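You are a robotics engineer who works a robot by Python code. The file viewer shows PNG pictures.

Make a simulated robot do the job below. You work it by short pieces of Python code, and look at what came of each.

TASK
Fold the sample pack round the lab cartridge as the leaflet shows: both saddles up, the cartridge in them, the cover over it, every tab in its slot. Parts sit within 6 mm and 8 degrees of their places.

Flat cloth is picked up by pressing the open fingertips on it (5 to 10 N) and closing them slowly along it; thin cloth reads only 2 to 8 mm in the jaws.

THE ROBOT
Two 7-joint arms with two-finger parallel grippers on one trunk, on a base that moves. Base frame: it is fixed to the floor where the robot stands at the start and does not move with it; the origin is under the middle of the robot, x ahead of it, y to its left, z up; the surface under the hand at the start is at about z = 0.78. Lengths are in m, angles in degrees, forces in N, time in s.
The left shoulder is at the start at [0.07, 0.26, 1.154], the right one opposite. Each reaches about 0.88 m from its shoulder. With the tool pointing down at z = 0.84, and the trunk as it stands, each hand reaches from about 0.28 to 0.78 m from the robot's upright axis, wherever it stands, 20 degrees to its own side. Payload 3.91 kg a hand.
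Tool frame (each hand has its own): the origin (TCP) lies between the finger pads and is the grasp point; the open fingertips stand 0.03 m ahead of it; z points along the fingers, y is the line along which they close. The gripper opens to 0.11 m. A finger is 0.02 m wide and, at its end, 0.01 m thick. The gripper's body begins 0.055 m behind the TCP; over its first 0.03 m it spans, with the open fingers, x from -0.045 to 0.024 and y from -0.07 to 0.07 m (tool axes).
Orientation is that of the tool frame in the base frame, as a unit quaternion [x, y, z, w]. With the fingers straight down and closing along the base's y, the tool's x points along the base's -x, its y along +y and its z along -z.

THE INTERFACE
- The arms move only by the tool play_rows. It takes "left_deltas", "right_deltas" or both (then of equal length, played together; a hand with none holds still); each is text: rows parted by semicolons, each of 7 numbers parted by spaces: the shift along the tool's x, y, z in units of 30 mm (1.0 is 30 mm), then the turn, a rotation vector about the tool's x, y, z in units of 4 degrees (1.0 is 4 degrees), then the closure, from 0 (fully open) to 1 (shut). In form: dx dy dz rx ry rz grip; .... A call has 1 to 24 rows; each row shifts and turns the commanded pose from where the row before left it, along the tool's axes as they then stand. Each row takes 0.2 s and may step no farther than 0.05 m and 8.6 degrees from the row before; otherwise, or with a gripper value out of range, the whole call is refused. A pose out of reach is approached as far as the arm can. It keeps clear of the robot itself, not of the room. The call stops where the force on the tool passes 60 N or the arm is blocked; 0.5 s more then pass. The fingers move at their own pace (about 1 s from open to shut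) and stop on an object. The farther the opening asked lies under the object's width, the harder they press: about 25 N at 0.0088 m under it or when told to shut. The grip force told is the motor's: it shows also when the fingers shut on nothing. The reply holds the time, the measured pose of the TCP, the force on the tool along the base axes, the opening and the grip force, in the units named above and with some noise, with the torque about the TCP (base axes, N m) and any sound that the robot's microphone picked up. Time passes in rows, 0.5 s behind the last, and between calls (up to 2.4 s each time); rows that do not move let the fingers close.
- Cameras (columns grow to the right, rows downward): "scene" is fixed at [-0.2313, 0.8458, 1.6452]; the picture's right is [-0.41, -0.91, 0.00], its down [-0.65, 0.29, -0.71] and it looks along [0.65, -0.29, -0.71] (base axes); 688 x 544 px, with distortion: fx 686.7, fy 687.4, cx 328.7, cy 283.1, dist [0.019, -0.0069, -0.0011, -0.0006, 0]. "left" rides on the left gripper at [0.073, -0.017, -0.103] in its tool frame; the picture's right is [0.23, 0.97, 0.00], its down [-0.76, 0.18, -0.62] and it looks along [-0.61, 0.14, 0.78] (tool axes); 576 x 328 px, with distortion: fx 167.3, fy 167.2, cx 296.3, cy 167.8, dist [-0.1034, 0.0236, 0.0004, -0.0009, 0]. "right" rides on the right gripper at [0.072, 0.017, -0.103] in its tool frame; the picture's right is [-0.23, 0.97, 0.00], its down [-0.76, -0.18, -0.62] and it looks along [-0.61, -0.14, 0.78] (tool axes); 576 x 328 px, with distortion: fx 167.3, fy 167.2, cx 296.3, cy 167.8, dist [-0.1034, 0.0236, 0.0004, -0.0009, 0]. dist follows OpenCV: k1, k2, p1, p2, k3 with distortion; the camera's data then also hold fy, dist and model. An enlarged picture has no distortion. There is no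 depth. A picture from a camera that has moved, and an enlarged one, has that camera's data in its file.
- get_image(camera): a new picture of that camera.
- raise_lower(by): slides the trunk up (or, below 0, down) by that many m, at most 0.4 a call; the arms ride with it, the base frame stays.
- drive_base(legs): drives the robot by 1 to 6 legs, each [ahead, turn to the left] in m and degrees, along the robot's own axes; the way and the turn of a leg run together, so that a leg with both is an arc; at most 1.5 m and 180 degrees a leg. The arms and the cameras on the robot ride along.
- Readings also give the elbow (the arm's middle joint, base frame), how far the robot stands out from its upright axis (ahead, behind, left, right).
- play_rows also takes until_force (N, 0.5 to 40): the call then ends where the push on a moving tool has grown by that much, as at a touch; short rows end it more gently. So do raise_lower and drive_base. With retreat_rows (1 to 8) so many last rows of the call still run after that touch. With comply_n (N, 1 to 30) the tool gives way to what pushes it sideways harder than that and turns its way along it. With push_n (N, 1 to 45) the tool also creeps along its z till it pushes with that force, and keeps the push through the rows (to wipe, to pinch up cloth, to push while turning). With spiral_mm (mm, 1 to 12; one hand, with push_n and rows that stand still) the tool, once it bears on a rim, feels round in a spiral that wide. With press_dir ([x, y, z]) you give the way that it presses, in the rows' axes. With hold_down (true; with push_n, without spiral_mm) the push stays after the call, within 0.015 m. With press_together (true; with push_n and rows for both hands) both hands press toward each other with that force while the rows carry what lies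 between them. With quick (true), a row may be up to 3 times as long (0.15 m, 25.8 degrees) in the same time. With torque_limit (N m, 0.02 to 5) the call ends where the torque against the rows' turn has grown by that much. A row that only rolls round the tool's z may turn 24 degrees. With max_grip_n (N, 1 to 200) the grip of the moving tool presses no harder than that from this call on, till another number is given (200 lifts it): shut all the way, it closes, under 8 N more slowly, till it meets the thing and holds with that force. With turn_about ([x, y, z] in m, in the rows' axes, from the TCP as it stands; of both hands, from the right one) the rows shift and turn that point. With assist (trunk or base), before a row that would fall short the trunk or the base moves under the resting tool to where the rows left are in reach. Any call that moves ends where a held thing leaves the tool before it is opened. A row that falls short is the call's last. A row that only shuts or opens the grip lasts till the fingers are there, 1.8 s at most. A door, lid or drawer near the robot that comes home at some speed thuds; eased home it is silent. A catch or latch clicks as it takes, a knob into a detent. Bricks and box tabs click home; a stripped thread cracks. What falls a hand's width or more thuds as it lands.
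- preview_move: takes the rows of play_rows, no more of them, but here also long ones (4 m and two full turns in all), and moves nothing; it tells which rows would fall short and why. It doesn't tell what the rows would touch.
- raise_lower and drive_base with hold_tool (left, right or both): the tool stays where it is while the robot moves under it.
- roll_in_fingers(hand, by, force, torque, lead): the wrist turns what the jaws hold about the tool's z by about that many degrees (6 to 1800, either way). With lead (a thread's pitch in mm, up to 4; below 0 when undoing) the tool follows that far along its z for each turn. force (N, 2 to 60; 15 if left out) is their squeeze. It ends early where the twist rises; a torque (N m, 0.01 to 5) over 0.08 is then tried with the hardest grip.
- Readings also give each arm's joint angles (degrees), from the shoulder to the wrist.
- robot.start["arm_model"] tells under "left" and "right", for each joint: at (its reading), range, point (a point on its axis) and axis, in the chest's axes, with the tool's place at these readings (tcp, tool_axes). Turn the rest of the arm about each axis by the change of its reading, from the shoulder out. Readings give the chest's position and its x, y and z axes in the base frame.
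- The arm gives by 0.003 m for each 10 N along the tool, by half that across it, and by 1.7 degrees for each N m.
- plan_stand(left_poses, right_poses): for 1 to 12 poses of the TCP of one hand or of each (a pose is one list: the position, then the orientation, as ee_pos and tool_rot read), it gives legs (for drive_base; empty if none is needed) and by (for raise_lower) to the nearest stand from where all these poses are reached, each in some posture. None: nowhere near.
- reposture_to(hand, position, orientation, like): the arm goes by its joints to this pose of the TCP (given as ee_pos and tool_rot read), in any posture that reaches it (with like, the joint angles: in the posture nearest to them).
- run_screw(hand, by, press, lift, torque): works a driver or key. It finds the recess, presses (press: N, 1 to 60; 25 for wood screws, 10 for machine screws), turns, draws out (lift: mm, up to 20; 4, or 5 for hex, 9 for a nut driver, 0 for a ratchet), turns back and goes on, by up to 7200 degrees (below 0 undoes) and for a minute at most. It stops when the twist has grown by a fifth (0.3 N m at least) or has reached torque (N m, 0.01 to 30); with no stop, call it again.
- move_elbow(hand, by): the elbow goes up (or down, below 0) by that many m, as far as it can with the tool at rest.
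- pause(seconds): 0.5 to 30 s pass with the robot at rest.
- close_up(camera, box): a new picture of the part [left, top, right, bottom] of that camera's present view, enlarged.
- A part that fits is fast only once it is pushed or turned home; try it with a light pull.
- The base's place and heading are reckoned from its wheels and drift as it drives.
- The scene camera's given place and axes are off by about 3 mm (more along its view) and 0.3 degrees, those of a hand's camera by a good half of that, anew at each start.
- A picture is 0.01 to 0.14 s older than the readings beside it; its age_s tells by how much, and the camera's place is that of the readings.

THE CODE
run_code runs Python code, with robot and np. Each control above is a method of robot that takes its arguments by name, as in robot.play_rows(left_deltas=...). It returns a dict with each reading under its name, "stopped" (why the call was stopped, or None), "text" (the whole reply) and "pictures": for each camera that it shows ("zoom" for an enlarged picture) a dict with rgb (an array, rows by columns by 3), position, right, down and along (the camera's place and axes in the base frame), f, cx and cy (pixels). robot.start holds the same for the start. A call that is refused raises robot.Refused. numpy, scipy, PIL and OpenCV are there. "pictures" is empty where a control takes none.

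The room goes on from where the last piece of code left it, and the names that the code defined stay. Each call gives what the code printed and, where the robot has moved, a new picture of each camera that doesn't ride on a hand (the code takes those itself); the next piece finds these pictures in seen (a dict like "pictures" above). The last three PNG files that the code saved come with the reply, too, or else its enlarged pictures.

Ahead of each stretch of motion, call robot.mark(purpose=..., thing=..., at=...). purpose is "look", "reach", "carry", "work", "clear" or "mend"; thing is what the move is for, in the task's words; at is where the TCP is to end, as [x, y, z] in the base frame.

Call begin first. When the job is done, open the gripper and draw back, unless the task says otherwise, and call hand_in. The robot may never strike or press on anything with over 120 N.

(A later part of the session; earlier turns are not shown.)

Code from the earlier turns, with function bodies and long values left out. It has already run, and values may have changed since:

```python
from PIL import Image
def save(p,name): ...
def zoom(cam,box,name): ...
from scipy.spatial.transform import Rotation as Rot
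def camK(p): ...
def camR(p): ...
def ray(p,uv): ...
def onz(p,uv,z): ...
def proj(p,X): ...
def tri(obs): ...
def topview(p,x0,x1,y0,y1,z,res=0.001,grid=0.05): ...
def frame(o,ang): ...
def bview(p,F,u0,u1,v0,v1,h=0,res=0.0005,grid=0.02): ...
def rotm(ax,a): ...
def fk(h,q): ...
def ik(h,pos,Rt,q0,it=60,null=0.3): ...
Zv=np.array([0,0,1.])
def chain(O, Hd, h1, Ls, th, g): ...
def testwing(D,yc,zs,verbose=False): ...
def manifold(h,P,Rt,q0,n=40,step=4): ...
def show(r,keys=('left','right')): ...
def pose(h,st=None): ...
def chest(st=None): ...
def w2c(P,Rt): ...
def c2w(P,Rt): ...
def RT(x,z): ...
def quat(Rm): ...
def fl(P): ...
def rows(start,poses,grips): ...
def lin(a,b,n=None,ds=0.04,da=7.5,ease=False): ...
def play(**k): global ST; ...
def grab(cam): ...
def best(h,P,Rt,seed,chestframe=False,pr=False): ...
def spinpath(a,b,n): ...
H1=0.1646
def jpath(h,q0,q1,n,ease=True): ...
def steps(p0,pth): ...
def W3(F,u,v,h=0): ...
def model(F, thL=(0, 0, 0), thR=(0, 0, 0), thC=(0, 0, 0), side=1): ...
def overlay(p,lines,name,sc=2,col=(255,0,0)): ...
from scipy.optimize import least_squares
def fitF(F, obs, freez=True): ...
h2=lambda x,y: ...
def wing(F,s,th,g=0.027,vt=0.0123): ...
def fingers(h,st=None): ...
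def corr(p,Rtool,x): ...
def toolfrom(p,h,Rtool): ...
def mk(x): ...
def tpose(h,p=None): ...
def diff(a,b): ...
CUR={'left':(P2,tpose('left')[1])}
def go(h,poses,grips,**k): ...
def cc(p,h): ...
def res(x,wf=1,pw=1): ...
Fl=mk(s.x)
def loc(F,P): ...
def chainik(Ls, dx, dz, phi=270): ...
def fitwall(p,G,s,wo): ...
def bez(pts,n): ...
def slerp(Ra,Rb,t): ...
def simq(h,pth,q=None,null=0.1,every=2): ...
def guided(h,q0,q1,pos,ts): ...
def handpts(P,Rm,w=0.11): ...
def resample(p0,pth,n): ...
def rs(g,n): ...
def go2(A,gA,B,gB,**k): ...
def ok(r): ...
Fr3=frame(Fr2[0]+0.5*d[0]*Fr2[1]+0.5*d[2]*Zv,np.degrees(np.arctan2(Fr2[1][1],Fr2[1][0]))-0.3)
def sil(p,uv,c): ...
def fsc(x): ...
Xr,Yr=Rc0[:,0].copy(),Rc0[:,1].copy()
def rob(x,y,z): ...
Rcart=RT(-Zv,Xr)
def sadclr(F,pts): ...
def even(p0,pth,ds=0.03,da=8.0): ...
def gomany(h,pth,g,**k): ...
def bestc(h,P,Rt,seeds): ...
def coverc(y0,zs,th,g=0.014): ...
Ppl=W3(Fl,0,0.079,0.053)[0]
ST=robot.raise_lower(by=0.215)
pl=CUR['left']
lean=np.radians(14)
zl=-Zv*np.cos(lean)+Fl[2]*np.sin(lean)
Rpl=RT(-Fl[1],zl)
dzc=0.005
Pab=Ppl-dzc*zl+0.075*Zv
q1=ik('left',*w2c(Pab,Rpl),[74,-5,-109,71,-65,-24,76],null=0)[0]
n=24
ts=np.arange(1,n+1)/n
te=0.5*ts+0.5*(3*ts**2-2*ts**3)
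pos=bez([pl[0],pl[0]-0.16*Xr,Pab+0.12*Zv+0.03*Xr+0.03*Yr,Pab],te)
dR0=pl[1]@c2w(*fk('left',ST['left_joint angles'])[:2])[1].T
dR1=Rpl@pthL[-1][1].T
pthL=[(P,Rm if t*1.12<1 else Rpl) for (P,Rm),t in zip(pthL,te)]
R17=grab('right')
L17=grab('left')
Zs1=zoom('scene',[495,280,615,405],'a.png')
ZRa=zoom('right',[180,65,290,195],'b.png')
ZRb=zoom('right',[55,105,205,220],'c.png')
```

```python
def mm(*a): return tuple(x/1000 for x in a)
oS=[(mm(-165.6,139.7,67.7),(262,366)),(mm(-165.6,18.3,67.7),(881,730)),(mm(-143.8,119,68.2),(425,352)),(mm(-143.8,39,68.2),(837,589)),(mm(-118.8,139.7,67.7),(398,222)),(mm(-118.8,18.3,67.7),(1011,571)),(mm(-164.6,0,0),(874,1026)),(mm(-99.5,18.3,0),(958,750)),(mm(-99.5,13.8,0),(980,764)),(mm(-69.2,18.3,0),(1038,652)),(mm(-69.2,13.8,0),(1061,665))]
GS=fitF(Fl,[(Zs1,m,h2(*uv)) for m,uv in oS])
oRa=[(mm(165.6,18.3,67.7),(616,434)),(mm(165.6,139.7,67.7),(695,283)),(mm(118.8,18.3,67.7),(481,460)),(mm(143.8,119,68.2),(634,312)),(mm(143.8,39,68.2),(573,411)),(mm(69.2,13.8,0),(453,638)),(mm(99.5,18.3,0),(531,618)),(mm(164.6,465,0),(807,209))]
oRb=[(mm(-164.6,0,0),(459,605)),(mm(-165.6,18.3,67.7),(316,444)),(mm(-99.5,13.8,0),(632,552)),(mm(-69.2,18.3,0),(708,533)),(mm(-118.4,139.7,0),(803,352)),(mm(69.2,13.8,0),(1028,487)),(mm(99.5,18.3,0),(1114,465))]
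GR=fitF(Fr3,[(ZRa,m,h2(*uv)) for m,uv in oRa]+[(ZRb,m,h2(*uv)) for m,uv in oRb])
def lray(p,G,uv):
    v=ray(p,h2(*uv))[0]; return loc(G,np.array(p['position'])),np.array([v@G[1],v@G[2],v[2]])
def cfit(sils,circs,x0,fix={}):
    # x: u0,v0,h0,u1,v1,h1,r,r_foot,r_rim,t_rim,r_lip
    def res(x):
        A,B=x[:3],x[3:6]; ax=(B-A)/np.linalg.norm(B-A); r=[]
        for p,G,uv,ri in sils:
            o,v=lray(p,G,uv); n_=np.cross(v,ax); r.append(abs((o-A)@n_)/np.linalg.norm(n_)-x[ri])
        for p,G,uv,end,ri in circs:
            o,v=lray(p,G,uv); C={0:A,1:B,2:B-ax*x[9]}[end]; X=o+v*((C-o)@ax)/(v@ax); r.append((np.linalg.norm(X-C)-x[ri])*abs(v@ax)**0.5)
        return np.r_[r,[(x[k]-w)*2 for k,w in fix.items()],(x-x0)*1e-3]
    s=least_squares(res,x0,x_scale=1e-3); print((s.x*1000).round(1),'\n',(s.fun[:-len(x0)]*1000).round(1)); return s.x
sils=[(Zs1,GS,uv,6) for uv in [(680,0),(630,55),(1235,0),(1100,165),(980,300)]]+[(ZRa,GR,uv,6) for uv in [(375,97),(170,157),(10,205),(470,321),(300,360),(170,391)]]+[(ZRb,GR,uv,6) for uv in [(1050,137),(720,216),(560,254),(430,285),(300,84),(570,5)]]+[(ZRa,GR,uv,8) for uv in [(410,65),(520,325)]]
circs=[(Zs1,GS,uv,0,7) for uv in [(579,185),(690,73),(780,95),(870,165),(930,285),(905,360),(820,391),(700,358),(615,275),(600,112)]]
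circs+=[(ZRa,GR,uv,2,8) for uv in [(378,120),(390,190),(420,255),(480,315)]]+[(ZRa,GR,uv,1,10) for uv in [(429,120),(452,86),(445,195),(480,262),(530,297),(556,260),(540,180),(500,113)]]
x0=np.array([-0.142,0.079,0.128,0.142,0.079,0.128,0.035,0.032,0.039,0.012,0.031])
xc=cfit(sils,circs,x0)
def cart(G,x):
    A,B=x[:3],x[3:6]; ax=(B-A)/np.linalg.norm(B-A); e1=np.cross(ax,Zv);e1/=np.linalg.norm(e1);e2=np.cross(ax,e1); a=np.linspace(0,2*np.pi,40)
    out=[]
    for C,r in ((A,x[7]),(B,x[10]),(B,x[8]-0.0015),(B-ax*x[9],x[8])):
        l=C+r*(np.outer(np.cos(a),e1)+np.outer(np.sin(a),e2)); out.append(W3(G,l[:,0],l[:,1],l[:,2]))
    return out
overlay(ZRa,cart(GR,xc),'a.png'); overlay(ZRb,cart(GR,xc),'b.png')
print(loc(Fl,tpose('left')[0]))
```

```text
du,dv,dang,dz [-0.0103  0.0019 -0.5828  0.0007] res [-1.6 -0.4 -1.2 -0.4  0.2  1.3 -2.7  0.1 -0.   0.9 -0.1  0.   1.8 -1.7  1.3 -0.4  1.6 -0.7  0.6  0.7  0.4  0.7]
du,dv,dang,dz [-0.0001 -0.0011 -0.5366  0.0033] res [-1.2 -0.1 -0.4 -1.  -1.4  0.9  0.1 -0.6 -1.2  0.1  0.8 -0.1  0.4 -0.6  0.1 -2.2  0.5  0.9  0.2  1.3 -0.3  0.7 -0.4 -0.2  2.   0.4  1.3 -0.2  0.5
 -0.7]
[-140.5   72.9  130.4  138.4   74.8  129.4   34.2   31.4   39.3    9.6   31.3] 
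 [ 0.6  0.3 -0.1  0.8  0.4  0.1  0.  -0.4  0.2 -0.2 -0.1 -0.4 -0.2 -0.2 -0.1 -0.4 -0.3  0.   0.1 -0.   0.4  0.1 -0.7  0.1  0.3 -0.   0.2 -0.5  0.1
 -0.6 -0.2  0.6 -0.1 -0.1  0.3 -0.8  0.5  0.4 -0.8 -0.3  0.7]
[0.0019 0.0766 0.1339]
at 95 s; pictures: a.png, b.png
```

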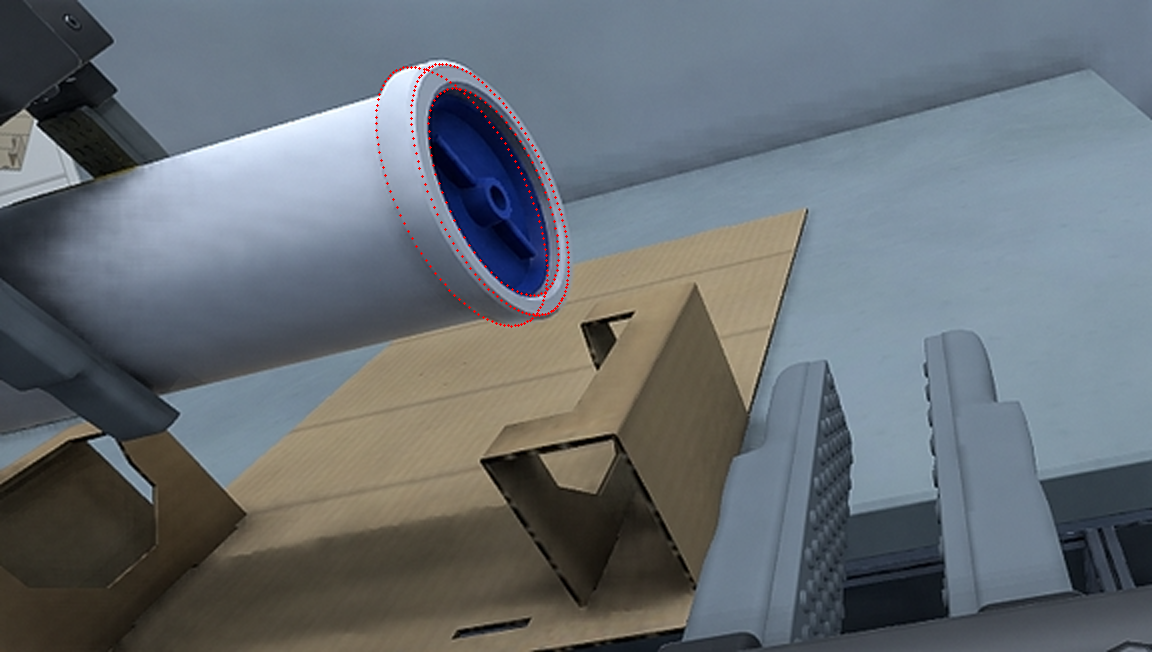

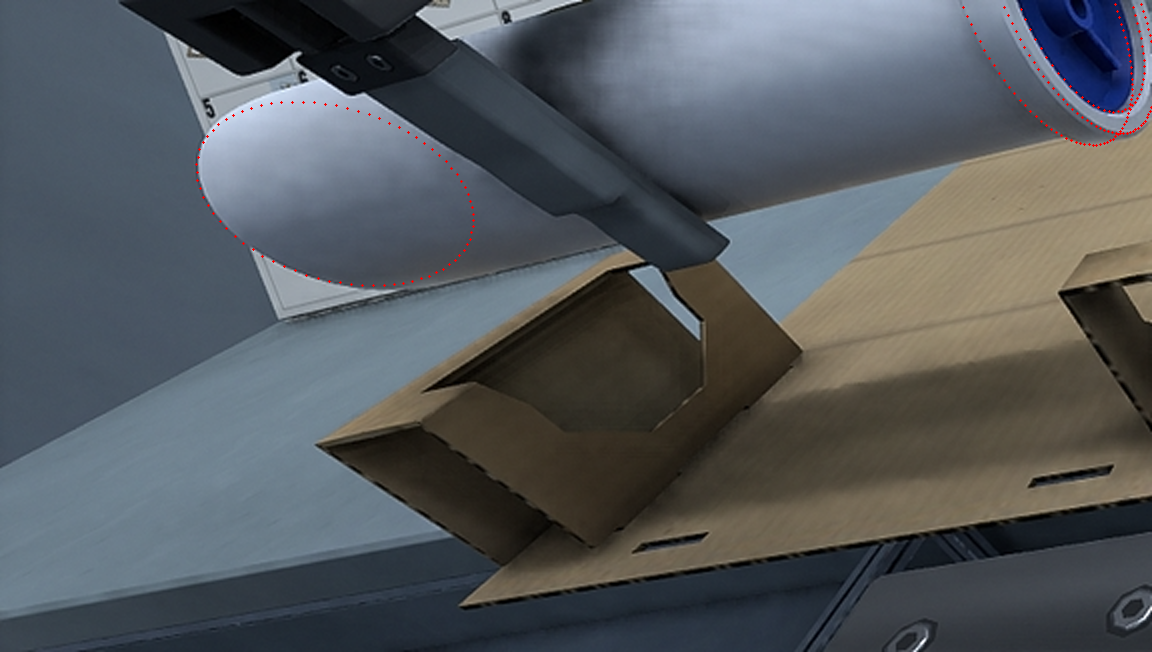

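```python
P,Rm=CUR['left']
Rm2=Rot.from_euler('z',-0.39,degrees=True).as_matrix()@Rm
P1=P+0.0051*Fl[2]+0.0006*Fl[1]
robot.mark(purpose='carry',thing='lab cartridge',at=fl(tpose('left')[0]+0.0051*Fl[2]-0.077*Zv))
z0=tpose('left')[0][2]
pth=[(P+(P1-P)*0.6-0.005*Zv,slerp(Rm,Rm2,0.6)),(P1-0.011*Zv,Rm2)]+[(P1-d*Zv,Rm2) for d in np.r_[np.arange(0.016,0.070,0.005),0.070,0.073,0.076,0.079,0.082]]
r=go('left',pth,1.0,until_force=5); print('sank',z0-tpose('left')[0][2])
Zs1=zoom('scene',[495,280,615,405],'a.png'); overlay(Zs1,[],'a.png')
ZRa=zoom('right',[80,95,290,215],'b.png'); overlay(ZRa,[],'b.png')
```

```text
t 99.4 stopped stopped in row 18 (left hand): the force on the tool changed by as much as was asked; the commanded pose now lies on the row's line, as far along as the tool got base [-0.174, -0.0762, 24.1] chest [-0.1731, -0.0785, 1.3509]
left pos [0.3198, 0.1223, 0.8388] rot [0.544, 0.83, 0.101, 0.067] F [0.2, -0.2, -1.8] T [0.03, 0.01, 0.08] w 0.0695 gf 24.4 q [73.0, -9.6, -121.6, 62.9, -53.6, -16.1, 75.1]
left joints allow a turn about the tool's z of [260.0, -220.0]
stopped in row 18 (left hand) the force on the tool changed by as much as was asked; the commanded pose now lies on the row's line, as far along as the tool got
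reading-cmd (array([ 0.0006, -0.0007,  0.0049]), array([-0.1 ,  0.04, -0.06])) cam-cmd (array([ 0.0002, -0.0022,  0.0039]), array([-0.17,  0.1 , -0.02]))
sank 0.07912489859237659
at 99 s; pictures: scene, a.png, b.png
```

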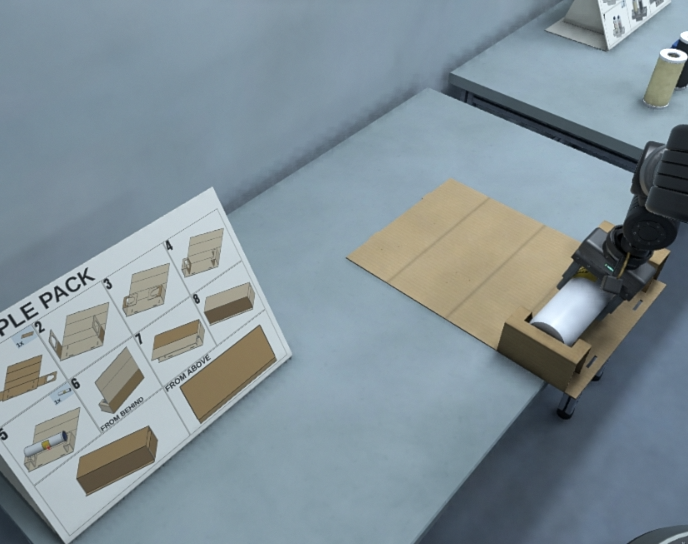

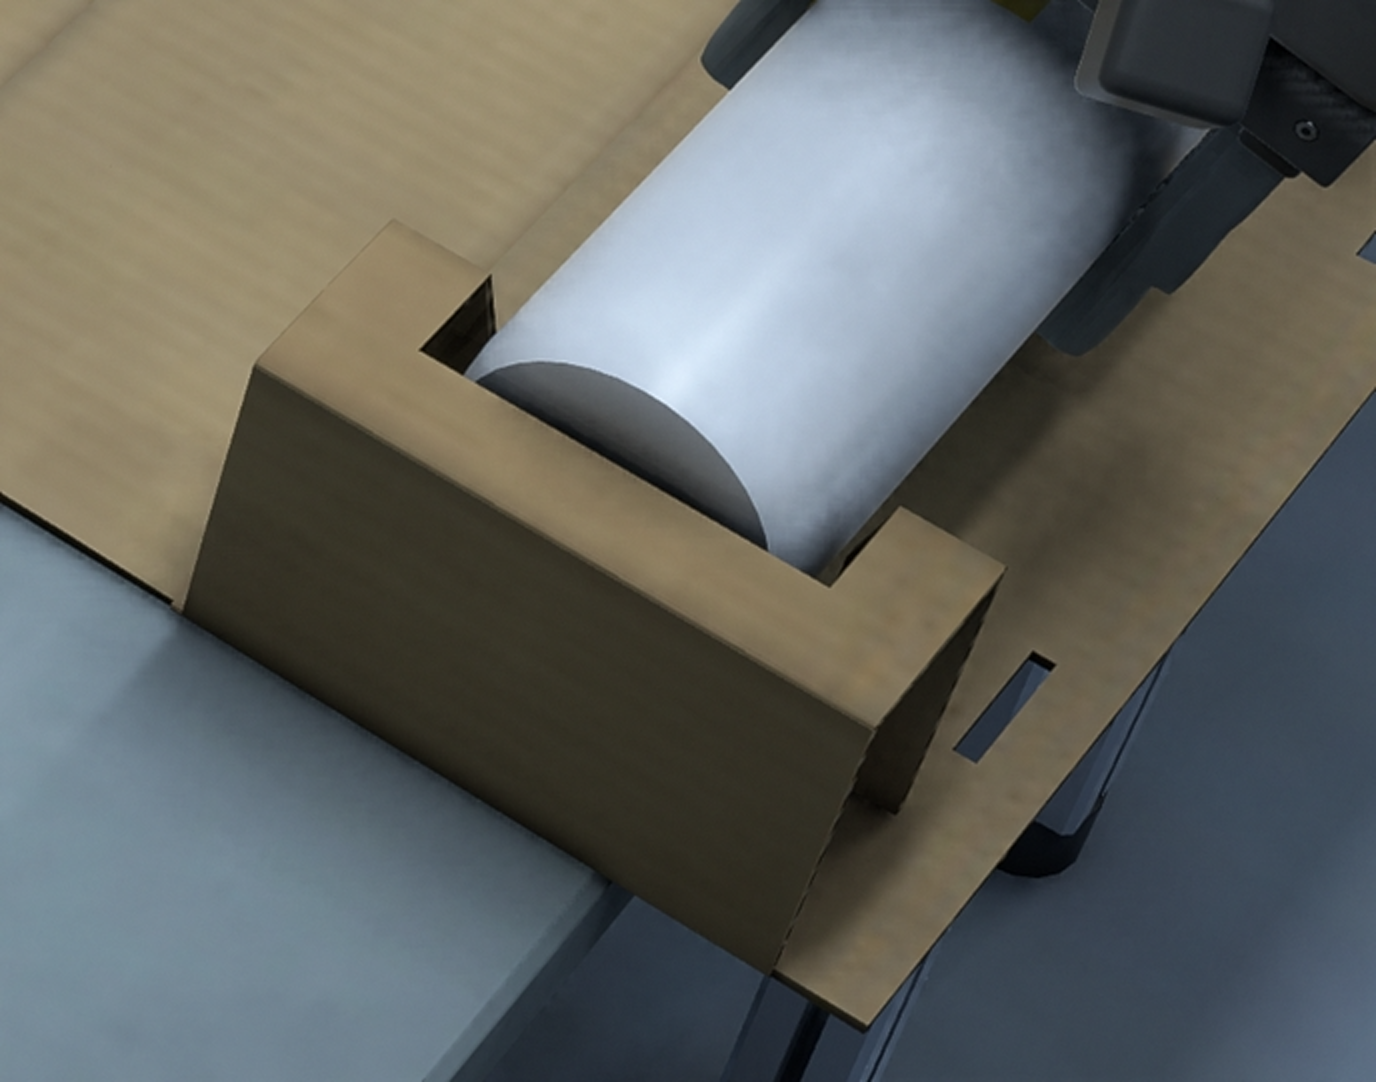

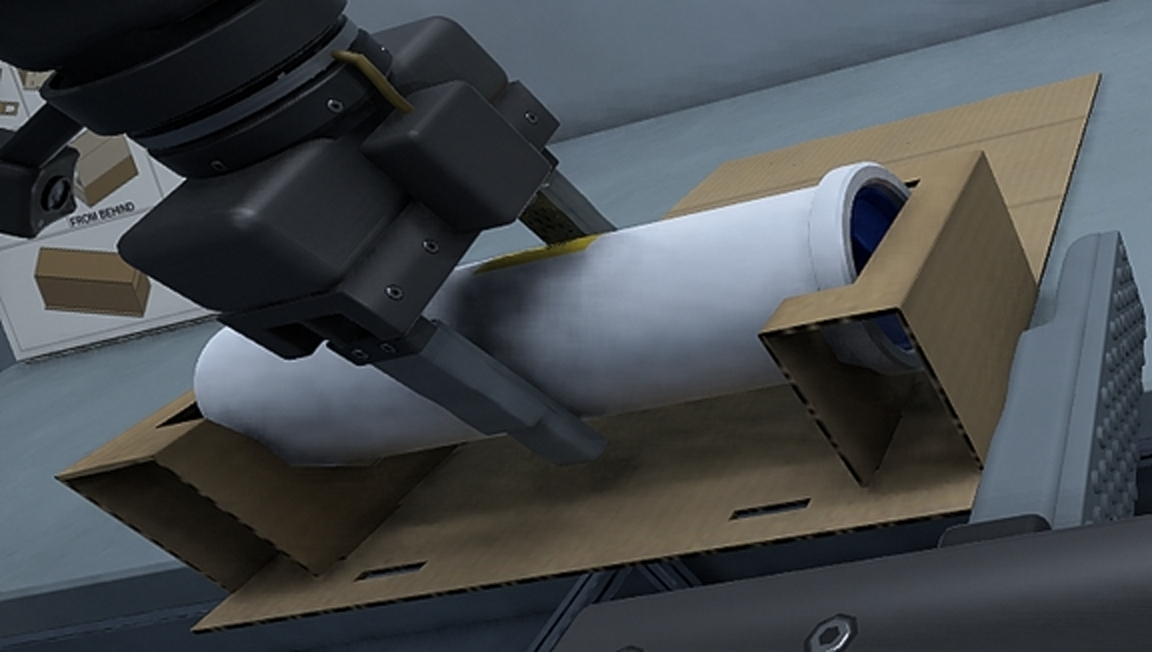

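```python
T=tpose('left'); Rm=CUR['left'][1]; CUR['left']=(T[0],Rm)
Pax=T[0]+0.004*Rm[:,2]; print(loc(Fl,Pax))
angE=np.degrees(np.arctan2(Fl[1][1],Fl[1][0]))+0.2
_,Ea,En=frame([0,0,0],angE)
Cen0=W3(Fl,0,0.079)[0]
def sm(t): t=np.clip(t,0,1); return 3*t*t-2*t**3
n=24; ts=np.arange(1,n+1)/n; pth=[]; Fs_=[]
for t in ts:
    yaw=90.6*(0.6*np.clip(t/0.72,0,1)+0.4*sm(t/0.72))
    d=En*(0.05*sm(t/0.4)+0.054*sm((t-0.5)/0.5))-Ea*(0.03*sm(t/0.6)+0.167*sm((t-0.45)/0.55))
    Rz=Rot.from_euler('z',yaw,degrees=True).as_matrix()
    Rt=Rz@Rot.from_rotvec(-Fl[1]*lean*sm(t/0.7)).as_matrix()@Rm
    pth.append((Pax+d-0.004*Rt[:,2],Rt))
    a=np.degrees(np.arctan2(Fl[1][1],Fl[1][0]))-0.39+yaw; G=frame([0,0,0],a); Fs_.append((Cen0+d-0.079*G[2],G[1],G[2]))
print(pth[-1][1][:,2],steps(CUR['left'],pth))
for G,p in list(zip(Fs_,pth))[1::2]:
    e=np.r_[W3(G,np.linspace(-H1,H1,30),np.full(30,0.469)),W3(G,np.full(40,H1),np.linspace(0,0.469,40))]
    e=np.array([w2c(x,np.eye(3))[0] for x in e])
    print(w2c(*p)[0].round(3),'leaflet',np.linalg.norm(np.maximum(0,[0.833,0.378]-e[:,:2]),axis=1).min().round(3))
simq('left',pth,every=3)
print(robot.preview_move(left_deltas=rows(CUR['left'],pth,1))['text'])
```

```text
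[0.0027 0.0831 0.0509]
[ 0.0015  0.0007 -1.    ] (np.float64(0.020082677599033337), np.float64(6.4099383746124365))
[ 0.537 -0.019 -0.513] leaflet 0.183
[ 0.55  -0.015 -0.513] leaflet 0.119
[ 0.566 -0.009 -0.513] leaflet 0.055
[ 0.578 -0.003 -0.513] leaflet 0.053
[ 0.582  0.003 -0.513] leaflet 0.061
[ 0.582  0.011 -0.513] leaflet 0.048
[ 0.586  0.034 -0.513] leaflet 0.002
[ 0.596  0.067 -0.513] leaflet 0.045
[ 0.609  0.104 -0.513] leaflet 0.063
[ 0.622  0.14  -0.513] leaflet 0.05
[ 0.632  0.166 -0.513] leaflet 0.04
[ 0.636  0.177 -0.513] leaflet 0.036
2 [  68.  -10. -109.   53.  -62.  -21.   76.] 0.0 13 [ 0.41  0.17 -0.15] [ 0.543 -0.017 -0.513]
5 [  65.  -14. -100.   35.  -65.  -21.   76.] 0.0 9 [ 0.39  0.14 -0.16] [ 0.566 -0.009 -0.513]
8 [ 63. -21. -74.   5. -61. -32.  62.] 0.0 2 [ 0.38  0.09 -0.15] [ 0.581 -0.    -0.513]
11 [ 58. -14. -51.  17. -60. -52.  70.] 0.0 9 [ 0.39  0.15 -0.18] [ 0.582  0.011 -0.513]
14 [ 54.  -8. -42.  25. -63. -57.  82.] 0.0 15 [ 0.39  0.19 -0.2 ] [ 0.59   0.049 -0.513]
17 [ 54.  -3. -36.  26. -63. -59.  84.] 0.0 20 [ 0.39  0.23 -0.2 ] [ 0.609  0.104 -0.513]
20 [ 55.   1. -32.  23. -59. -59.  75.] 0.0 21 [ 0.39  0.25 -0.2 ] [ 0.628  0.155 -0.513]
23 [ 55.   2. -28.  22. -56. -61.  68.] 0.0 20 [ 0.4   0.26 -0.2 ] [ 0.636  0.177 -0.513]
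every row is in reach
at 99 s; pictures: scene
```

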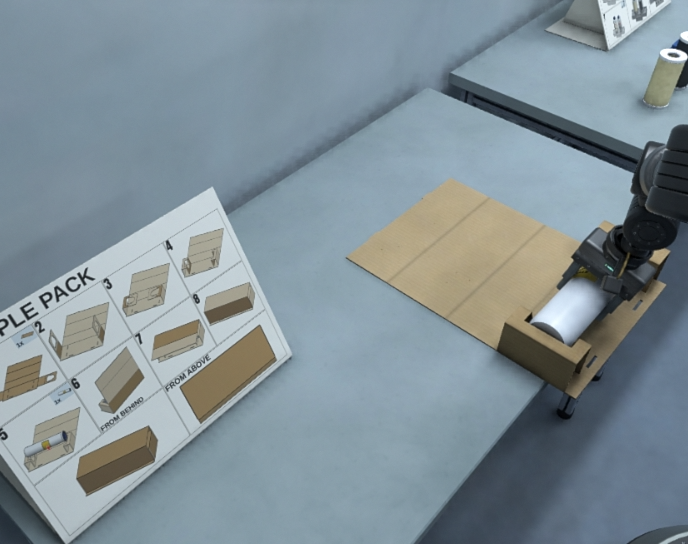

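```python
pth=[]; Fs_=[]
for t in ts:
    yaw=90.6*(0.7*np.clip(t/0.58,0,1)+0.3*sm(t/0.58))
    d=En*(0.03*sm(t/0.4)+0.074*sm((t-0.55)/0.45))-Ea*(0.02*sm(t/0.5)+0.177*sm((t-0.45)/0.55))
    Rz=Rot.from_euler('z',yaw,degrees=True).as_matrix()
    Rt=Rz@Rot.from_rotvec(-Fl[1]*lean*sm((t-0.1)/0.5)).as_matrix()@Rm
    pth.append((Pax+d-0.004*Rt[:,2],Rt))
    a=np.degrees(np.arctan2(Fl[1][1],Fl[1][0]))-0.39+yaw; G=frame([0,0,0],a); Fs_.append((Cen0+d-0.079*G[2],G[1],G[2]))
print(pth[-1][1][:,2],steps(CUR['left'],pth))
cl=[]
for G in Fs_:
    e=np.r_[W3(G,np.linspace(-H1,H1,30),np.full(30,0.469)),W3(G,np.full(40,H1),np.linspace(0,0.469,40))]
    e=np.array([w2c(x,np.eye(3))[0] for x in e]); cl.append(round(np.linalg.norm(np.maximum(0,[0.833,0.378]-e[:,:2]),axis=1).min()*1000))
print(cl)
simq('left',pth,every=3)
print(robot.preview_move(left_deltas=rows(CUR['left'],pth,1))['text'])
```

```text
[ 0.0015  0.0007 -1.    ] (np.float64(0.022344951134710737), np.float64(7.654630671536852))
[202, 164, 125, 87, 61, 71, 79, 81, 76, 65, 49, 47, 80, 109, 105, 98, 89, 79, 69, 59, 50, 43, 38, 36]
2 [  67.  -10. -108.   54.  -63.  -24.   81.] 0.0 13 [ 0.4   0.16 -0.15] [ 0.538 -0.018 -0.513]
5 [ 64. -14. -98.  37. -68. -25.  87.] 0.0 9 [ 0.39  0.14 -0.16] [ 0.552 -0.011 -0.513]
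8 [ 63. -18. -86.  19. -68. -26.  92.] 0.0 5 [ 0.38  0.12 -0.16] [ 0.561 -0.004 -0.513]
11 [ 61. -14. -73.  21. -69. -32. 105.] 0.0 9 [ 0.39  0.14 -0.17] [ 0.562  0.004 -0.513]
14 [ 58.  -6. -66.  32. -72. -37. 115.] 0.0 12 [ 0.39  0.19 -0.19] [ 0.568  0.042 -0.513]
17 [ 59.  -1. -64.  30. -71. -36. 107.] 0.0 13 [ 0.4   0.23 -0.18] [ 0.593  0.1   -0.513]
20 [ 62.  -1. -61.  15. -66. -33.  91.] 0.0 13 [ 0.41  0.23 -0.16] [ 0.622  0.153 -0.513]
23 [ 60.   1. -41.  13. -59. -48.  74.] 0.0 11 [ 0.41  0.24 -0.17] [ 0.636  0.177 -0.513]
every row is in reach
at 99 s; pictures: scene
```

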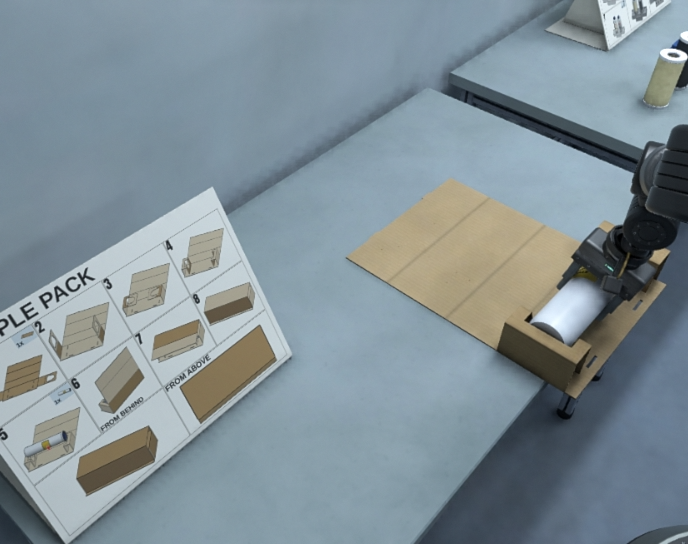

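```python
robot.mark(purpose='carry',thing='sample pack',at=fl(pth[-1][0]))
A=resample(CUR['left'],pth[:14],22); B=resample(pth[13],pth[14:],13)
r=go('left',A,1.0,push_n=2)
R18=grab('right'); overlay(R18,model(Fs_[13],thL=(90,90,90),thR=(90,90,90)),'a.png')
```

```text
t 104.4 stopped None base [-0.174, -0.0762, 24.1] chest [-0.1729, -0.0788, 1.3509]
left pos [0.3295, 0.1769, 0.8381] rot [-0.209, 0.978, -0.003, 0.0] F [0.1, 0.4, -0.7] T [0.03, -0.13, 0.0] w 0.0695 gf 24.7 q [64.1, -8.0, -90.7, 33.7, -69.5, -16.0, 128.7]
left joints allow a turn about the tool's z of [340.0, -130.0]
reading-cmd (array([-0.0003,  0.0008,  0.0002]), array([-0.42, -0.  , -0.05])) cam-cmd (array([ 0.0003,  0.002 , -0.0009]), array([-0.42, -0.01, -0.1 ]))
at 104 s; pictures: scene, a.png
```

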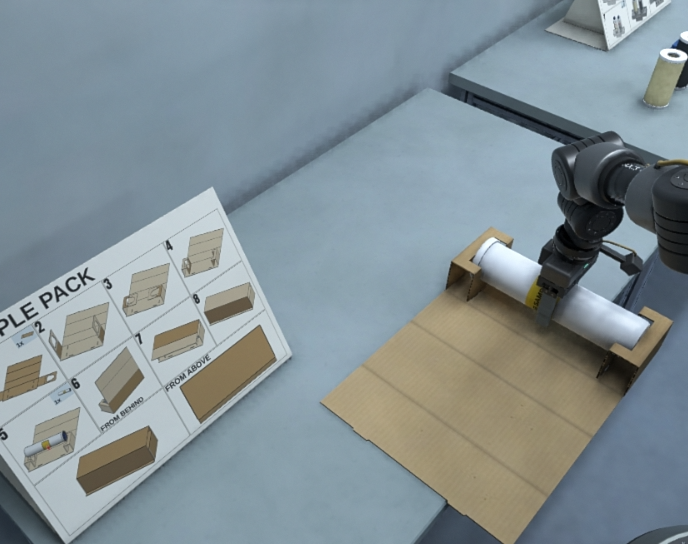

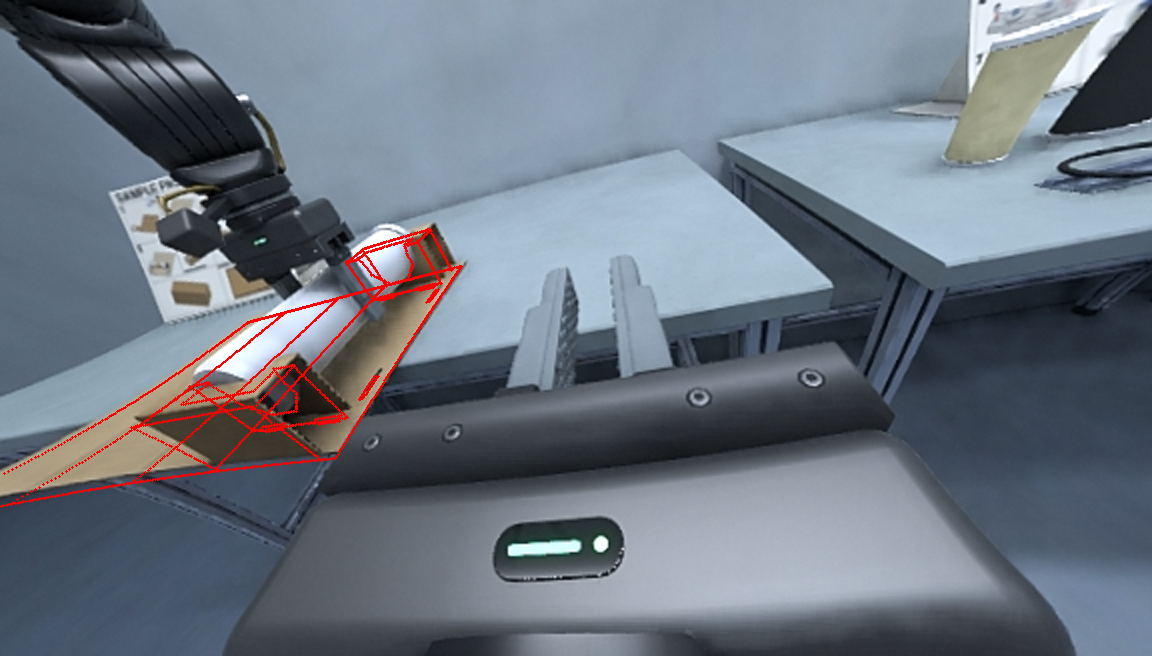

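```python
Zs=zoom('scene',[300,215,688,544],'a.png')
G=Fs_[13]
Image.fromarray(bview(Zs,G,-0.2,0.2,-0.02,0.62,res=0.0006,grid=0.02)).save('b.png')
```

```text
at 104 s; pictures: a.png, b.png
```

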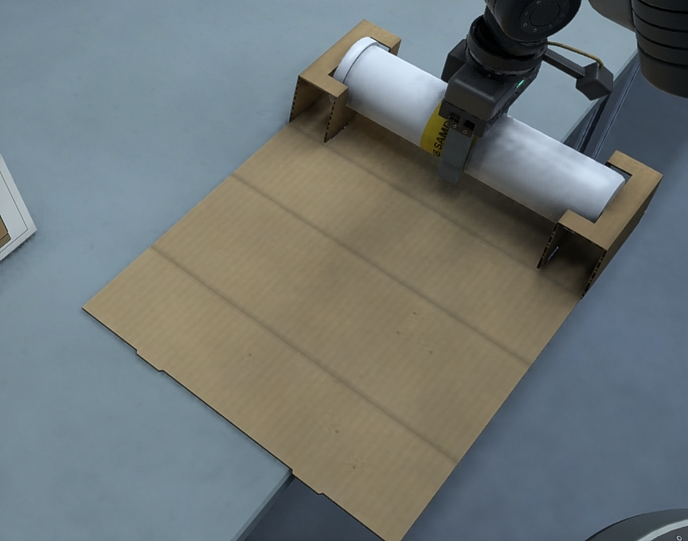

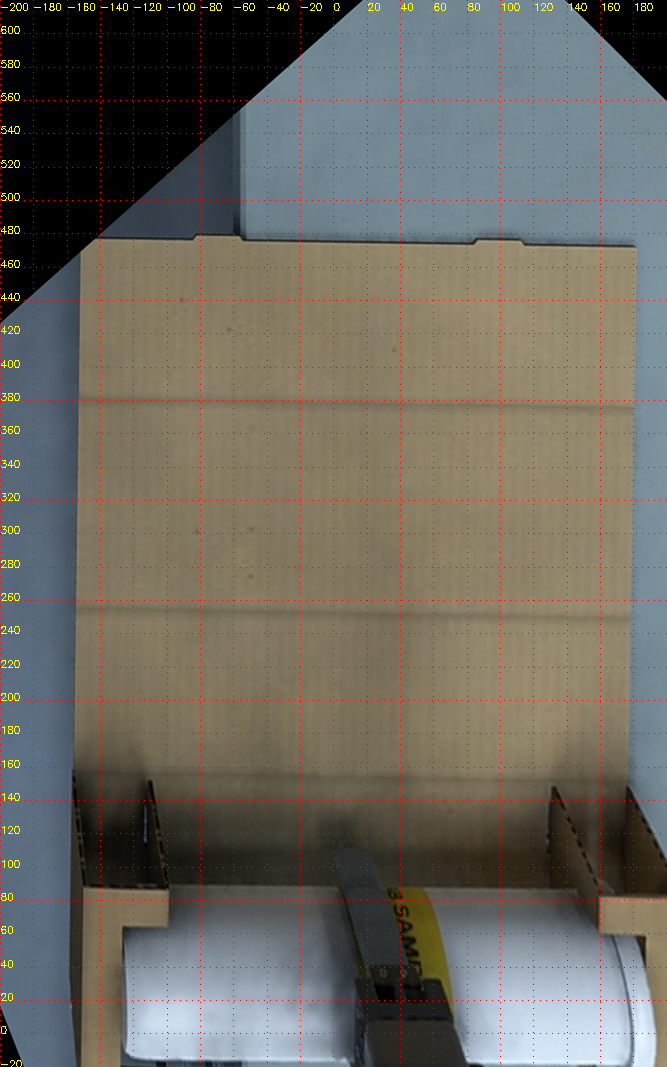

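```python
B2=[(P-0.005*En*(i+1)/len(B),Rot.from_euler('z',0.8*(i+1)/len(B),degrees=True).as_matrix()@Rt) for i,(P,Rt) in enumerate(B)]
robot.mark(purpose='carry',thing='sample pack',at=fl(B2[-1][0]))
r=go('left',B2,1.0,push_n=2)
G=Fs_[-1]
Zs=zoom('scene',[190,230,600,544],'a.png')
Image.fromarray(bview(Zs,G,-0.2,0.24,-0.02,0.62,res=0.0006,grid=0.02)).save('b.png')
R18=grab('right'); overlay(R18,[],'c.png')
```

```text
t 107.4 stopped None base [-0.174, -0.0762, 24.1] chest [-0.173, -0.0784, 1.3509]
left pos [0.3287, 0.3422, 0.8377] rot [-0.217, 0.976, -0.001, 0.002] F [-1.2, -0.5, 0.3] T [0.04, -0.06, 0.03] w 0.0695 gf 24.9 q [67.4, -3.8, -105.0, 12.5, -64.6, 7.3, 111.8]
left joints allow a turn about the tool's z of [320.0, -50.0]
reading-cmd (array([-0.0013,  0.0007, -0.0002]), array([-0.1 , -0.16,  0.09])) cam-cmd (array([-0.0004,  0.0004, -0.0007]), array([-0.13, -0.24,  0.05]))
at 107 s; pictures: scene, a.png, b.png, c.png
```

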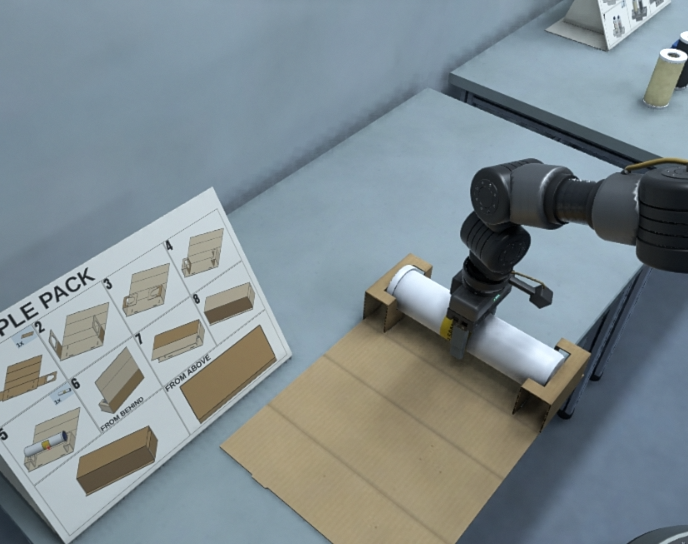

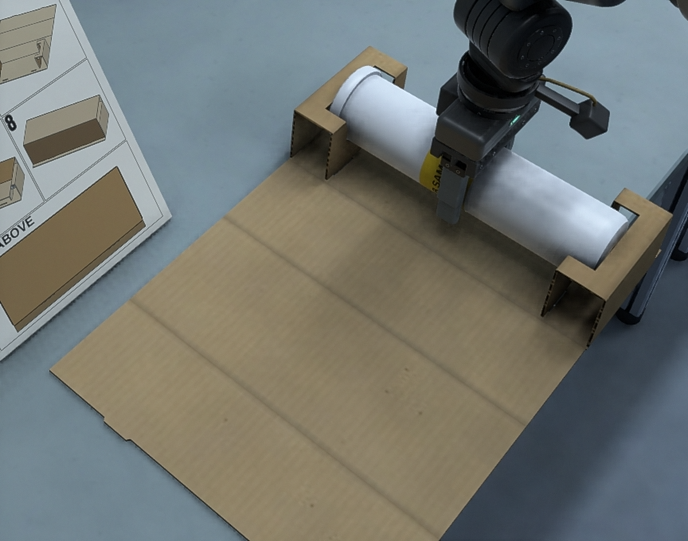

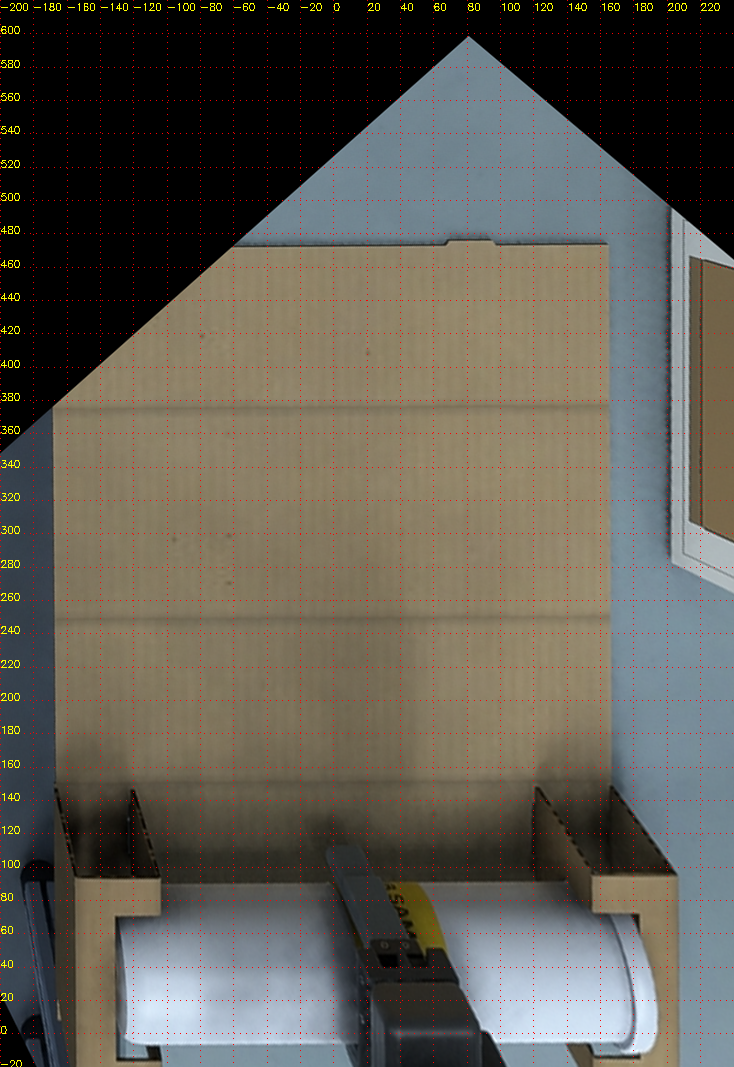

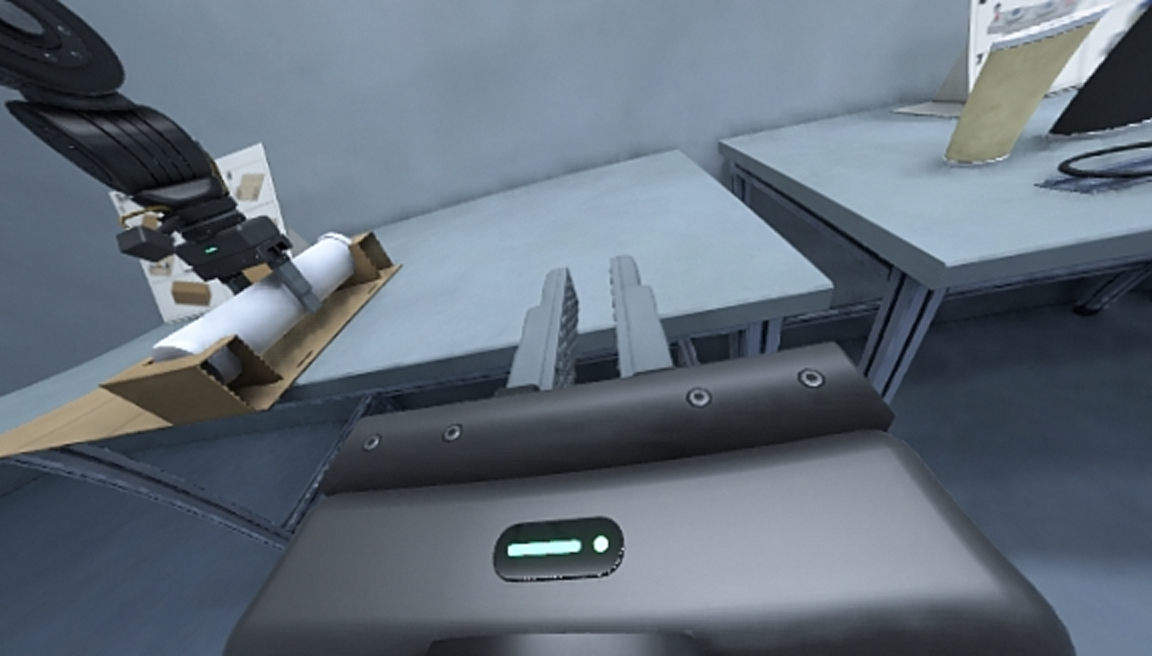

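```python
Za=zoom('scene',[355,245,455,335],'a.png'); overlay(Za,[],'a.png')
Zb=zoom('scene',[500,325,600,440],'b.png'); overlay(Zb,[],'b.png')
```

```text
at 107 s; pictures: a.png, b.png
```

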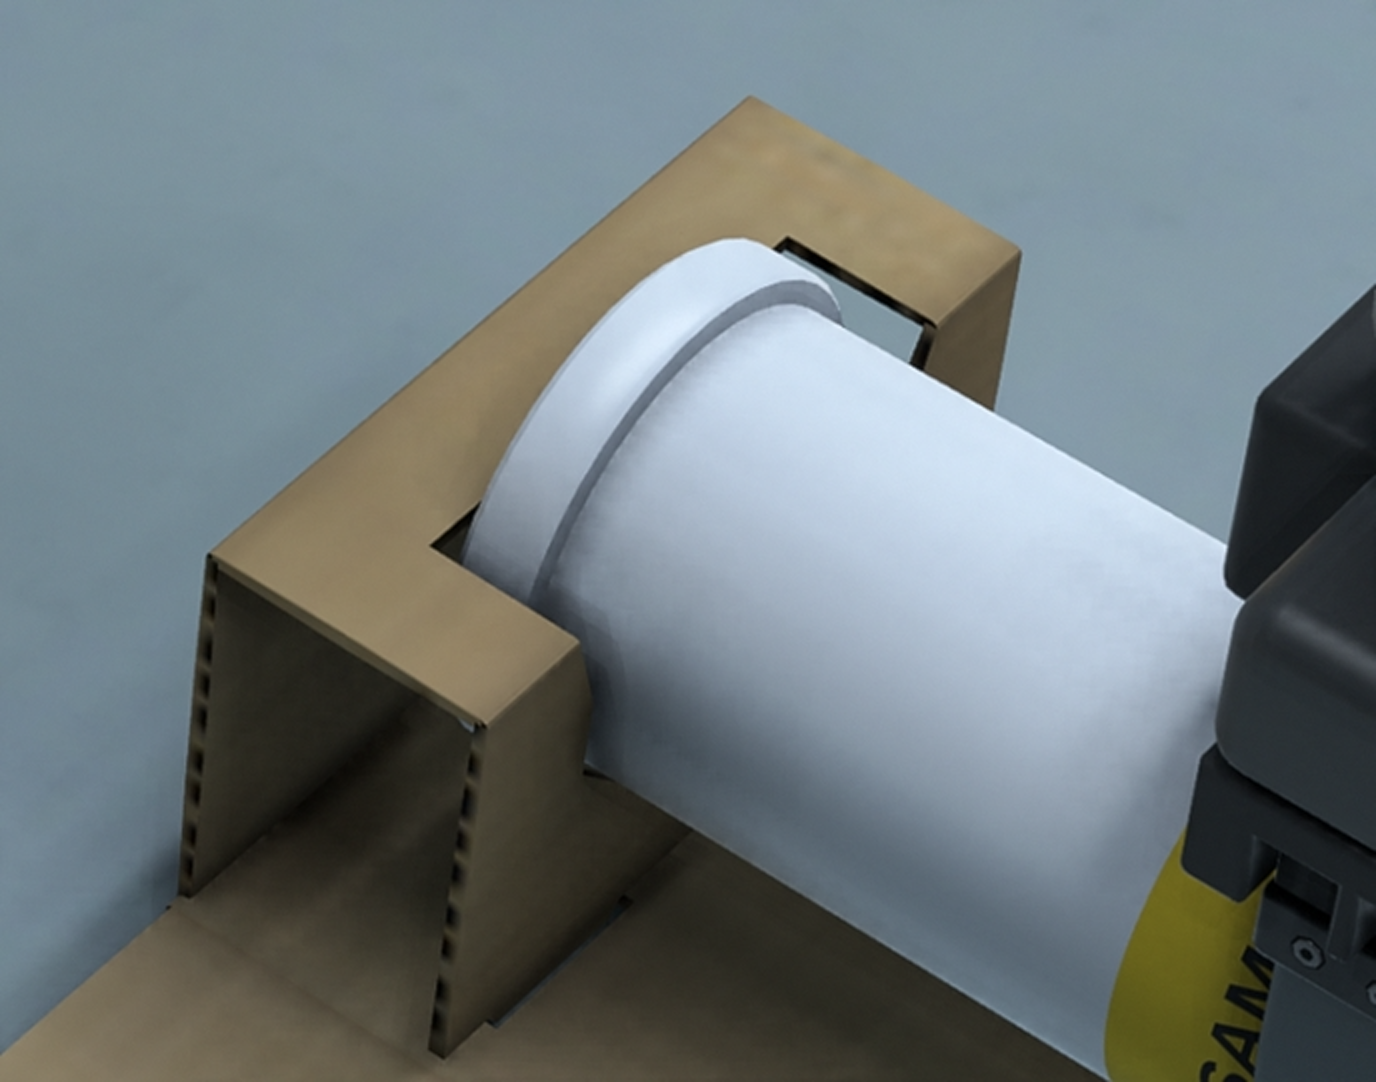

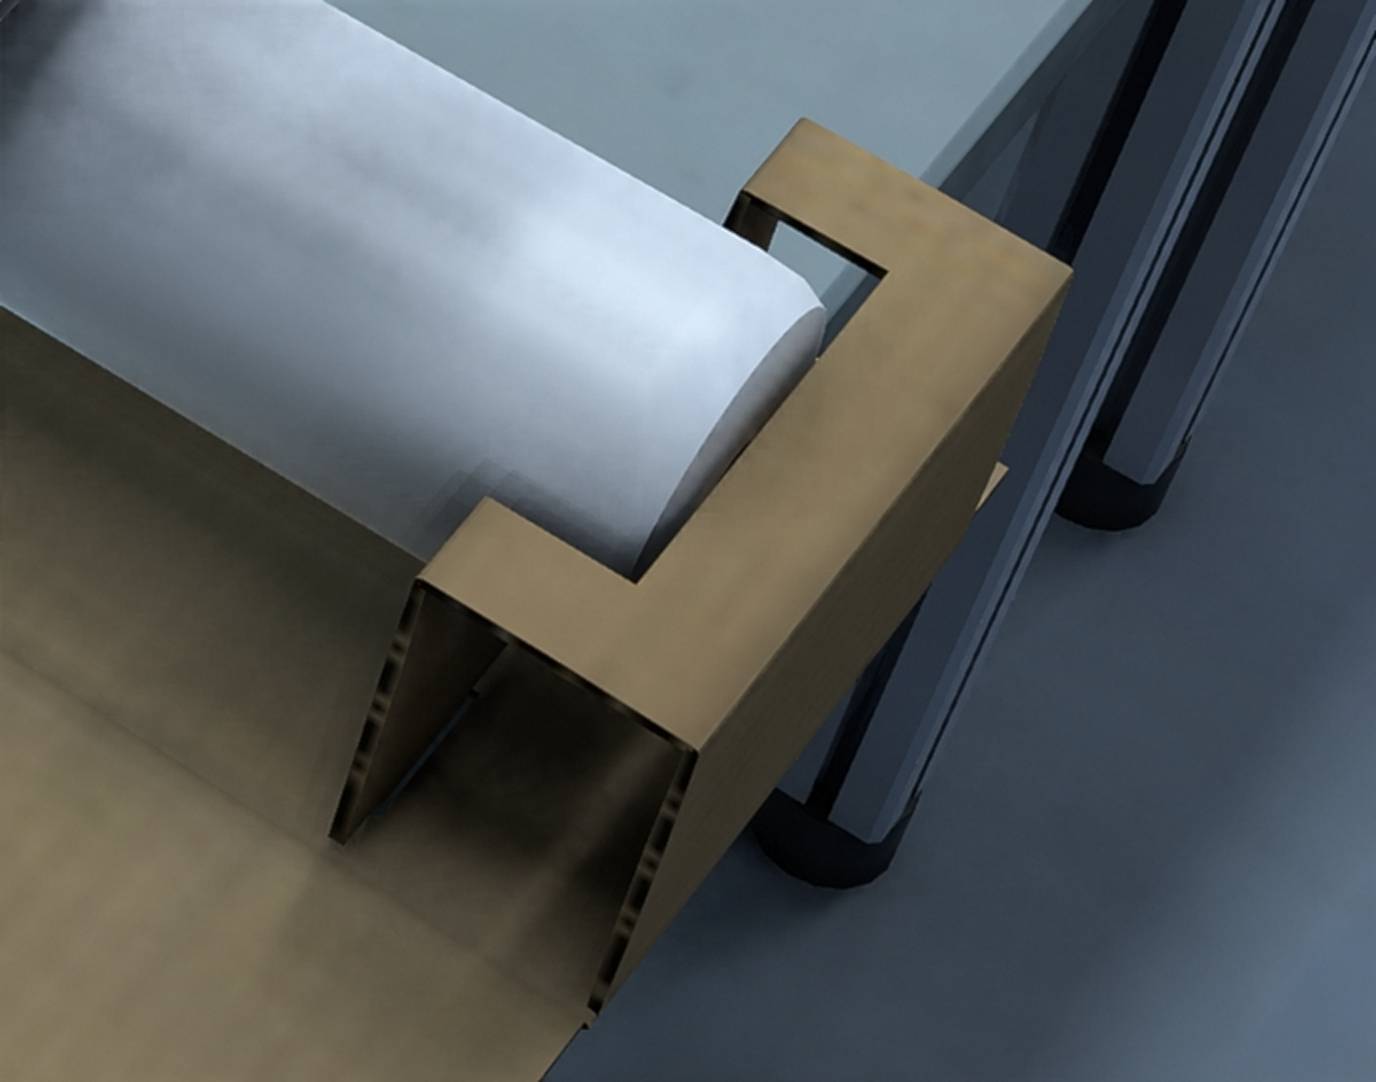

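```python
oa=[(mm(165.6,18.3,67.7),(751,96)),(mm(165.6,139.7,67.7),(210,553)),(mm(118.8,18.3,67.7),(1021,251)),(mm(118.8,139.7,67.7),(485,724)),(mm(143.8,39,68.2),(787,237)),(mm(143.8,119,68.2),(430,546)),(mm(118.4,139.7,0),(443,1058))]
ob=[(mm(-165.6,18.3,67.7),(1073,268)),(mm(-165.6,139.7,67.7),(698,751)),(mm(-118.8,18.3,67.7),(804,118)),(mm(-118.8,139.7,67.7),(418,578)),(mm(-143.8,39,68.2),(888,271)),(mm(-143.8,119,68.2),(636,583)),(mm(-118.4,139.7,0),(329,836)),(mm(-164.6,0,0),(1008,469))]
Ga=fitF(G,[(Za,m,h2(*uv)) for m,uv in oa],False); Gb=fitF(G,[(Zb,m,h2(*uv)) for m,uv in ob],False); GS2=fitF(G,[(Za,m,h2(*uv)) for m,uv in oa]+[(Zb,m,h2(*uv)) for m,uv in ob])
sils=[(Za,GS2,uv,6) for uv in [(880,346),(1220,538),(620,783),(1090,1070)]]+[(Zb,GS2,uv,6) for uv in [(330,5),(720,224),(10,312),(420,556)]]
circs=[(Zb,GS2,uv,0,7) for uv in [(824,312),(790,325),(740,390),(690,465),(640,560)]]+[(Za,GS2,uv,2,8) for uv in [(530,595),(565,510),(620,415),(700,328),(790,280)]]+[(Za,GS2,uv,1,10) for uv in [(480,505),(530,405),(600,315),(680,255)]]
x0=np.array([-0.14,0.079,0.052,0.14,0.079,0.052,0.035,0.0318,0.0393,0.011,0.0383])
xc=cfit(sils,circs,x0,{7:0.0318,8:0.0393,10:0.0383,1:0.079,4:0.079})
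```

```text
du,dv,dang,dz [ 0.0003  0.0085 -0.1072  0.    ] res [ 0.4  0.4 -2.1 -0.3 -0.  -1.4 -2.7 -1.   0.4  1.3 -0.3 -0.4  4.5  1.3]
du,dv,dang,dz [-0.0009  0.0078  0.2817  0.    ] res [ 1.3  0.6 -0.7  0.3  0.4  0.4 -0.8  1.2 -0.6  0.8 -0.9  0.4  0.2  0.1  1.3 -4.3]
du,dv,dang,dz [-0.0018  0.0113  0.2231  0.0043] res [-0.2 -0.8 -2.2  0.9  0.6 -2.7 -1.4  0.2  0.5  0.3  0.2  0.3  5.7  3.3  1.9 -0.  -1.5  0.7  0.4 -0.7 -2.2  1.1 -0.5  0.1 -1.7  0.4 -1.4  0.7  1.8
 -4.4]
[-141.    79.    51.7  142.    79.    50.6   34.5   31.8   39.2   12.2   38.3] 
 [ 0.3  0.3 -0.1  0.1 -0.3 -0.1  0.3 -0.3 -0.5  0.4 -0.1  0.1 -0.4 -0.3 -0.   0.5 -0.1 -0.6 -0.4  0.3  0.3 -0.3 -0.1 -0.1 -0.   0.  -0. ]
at 107 s; pictures: none, as the robot has not moved
```

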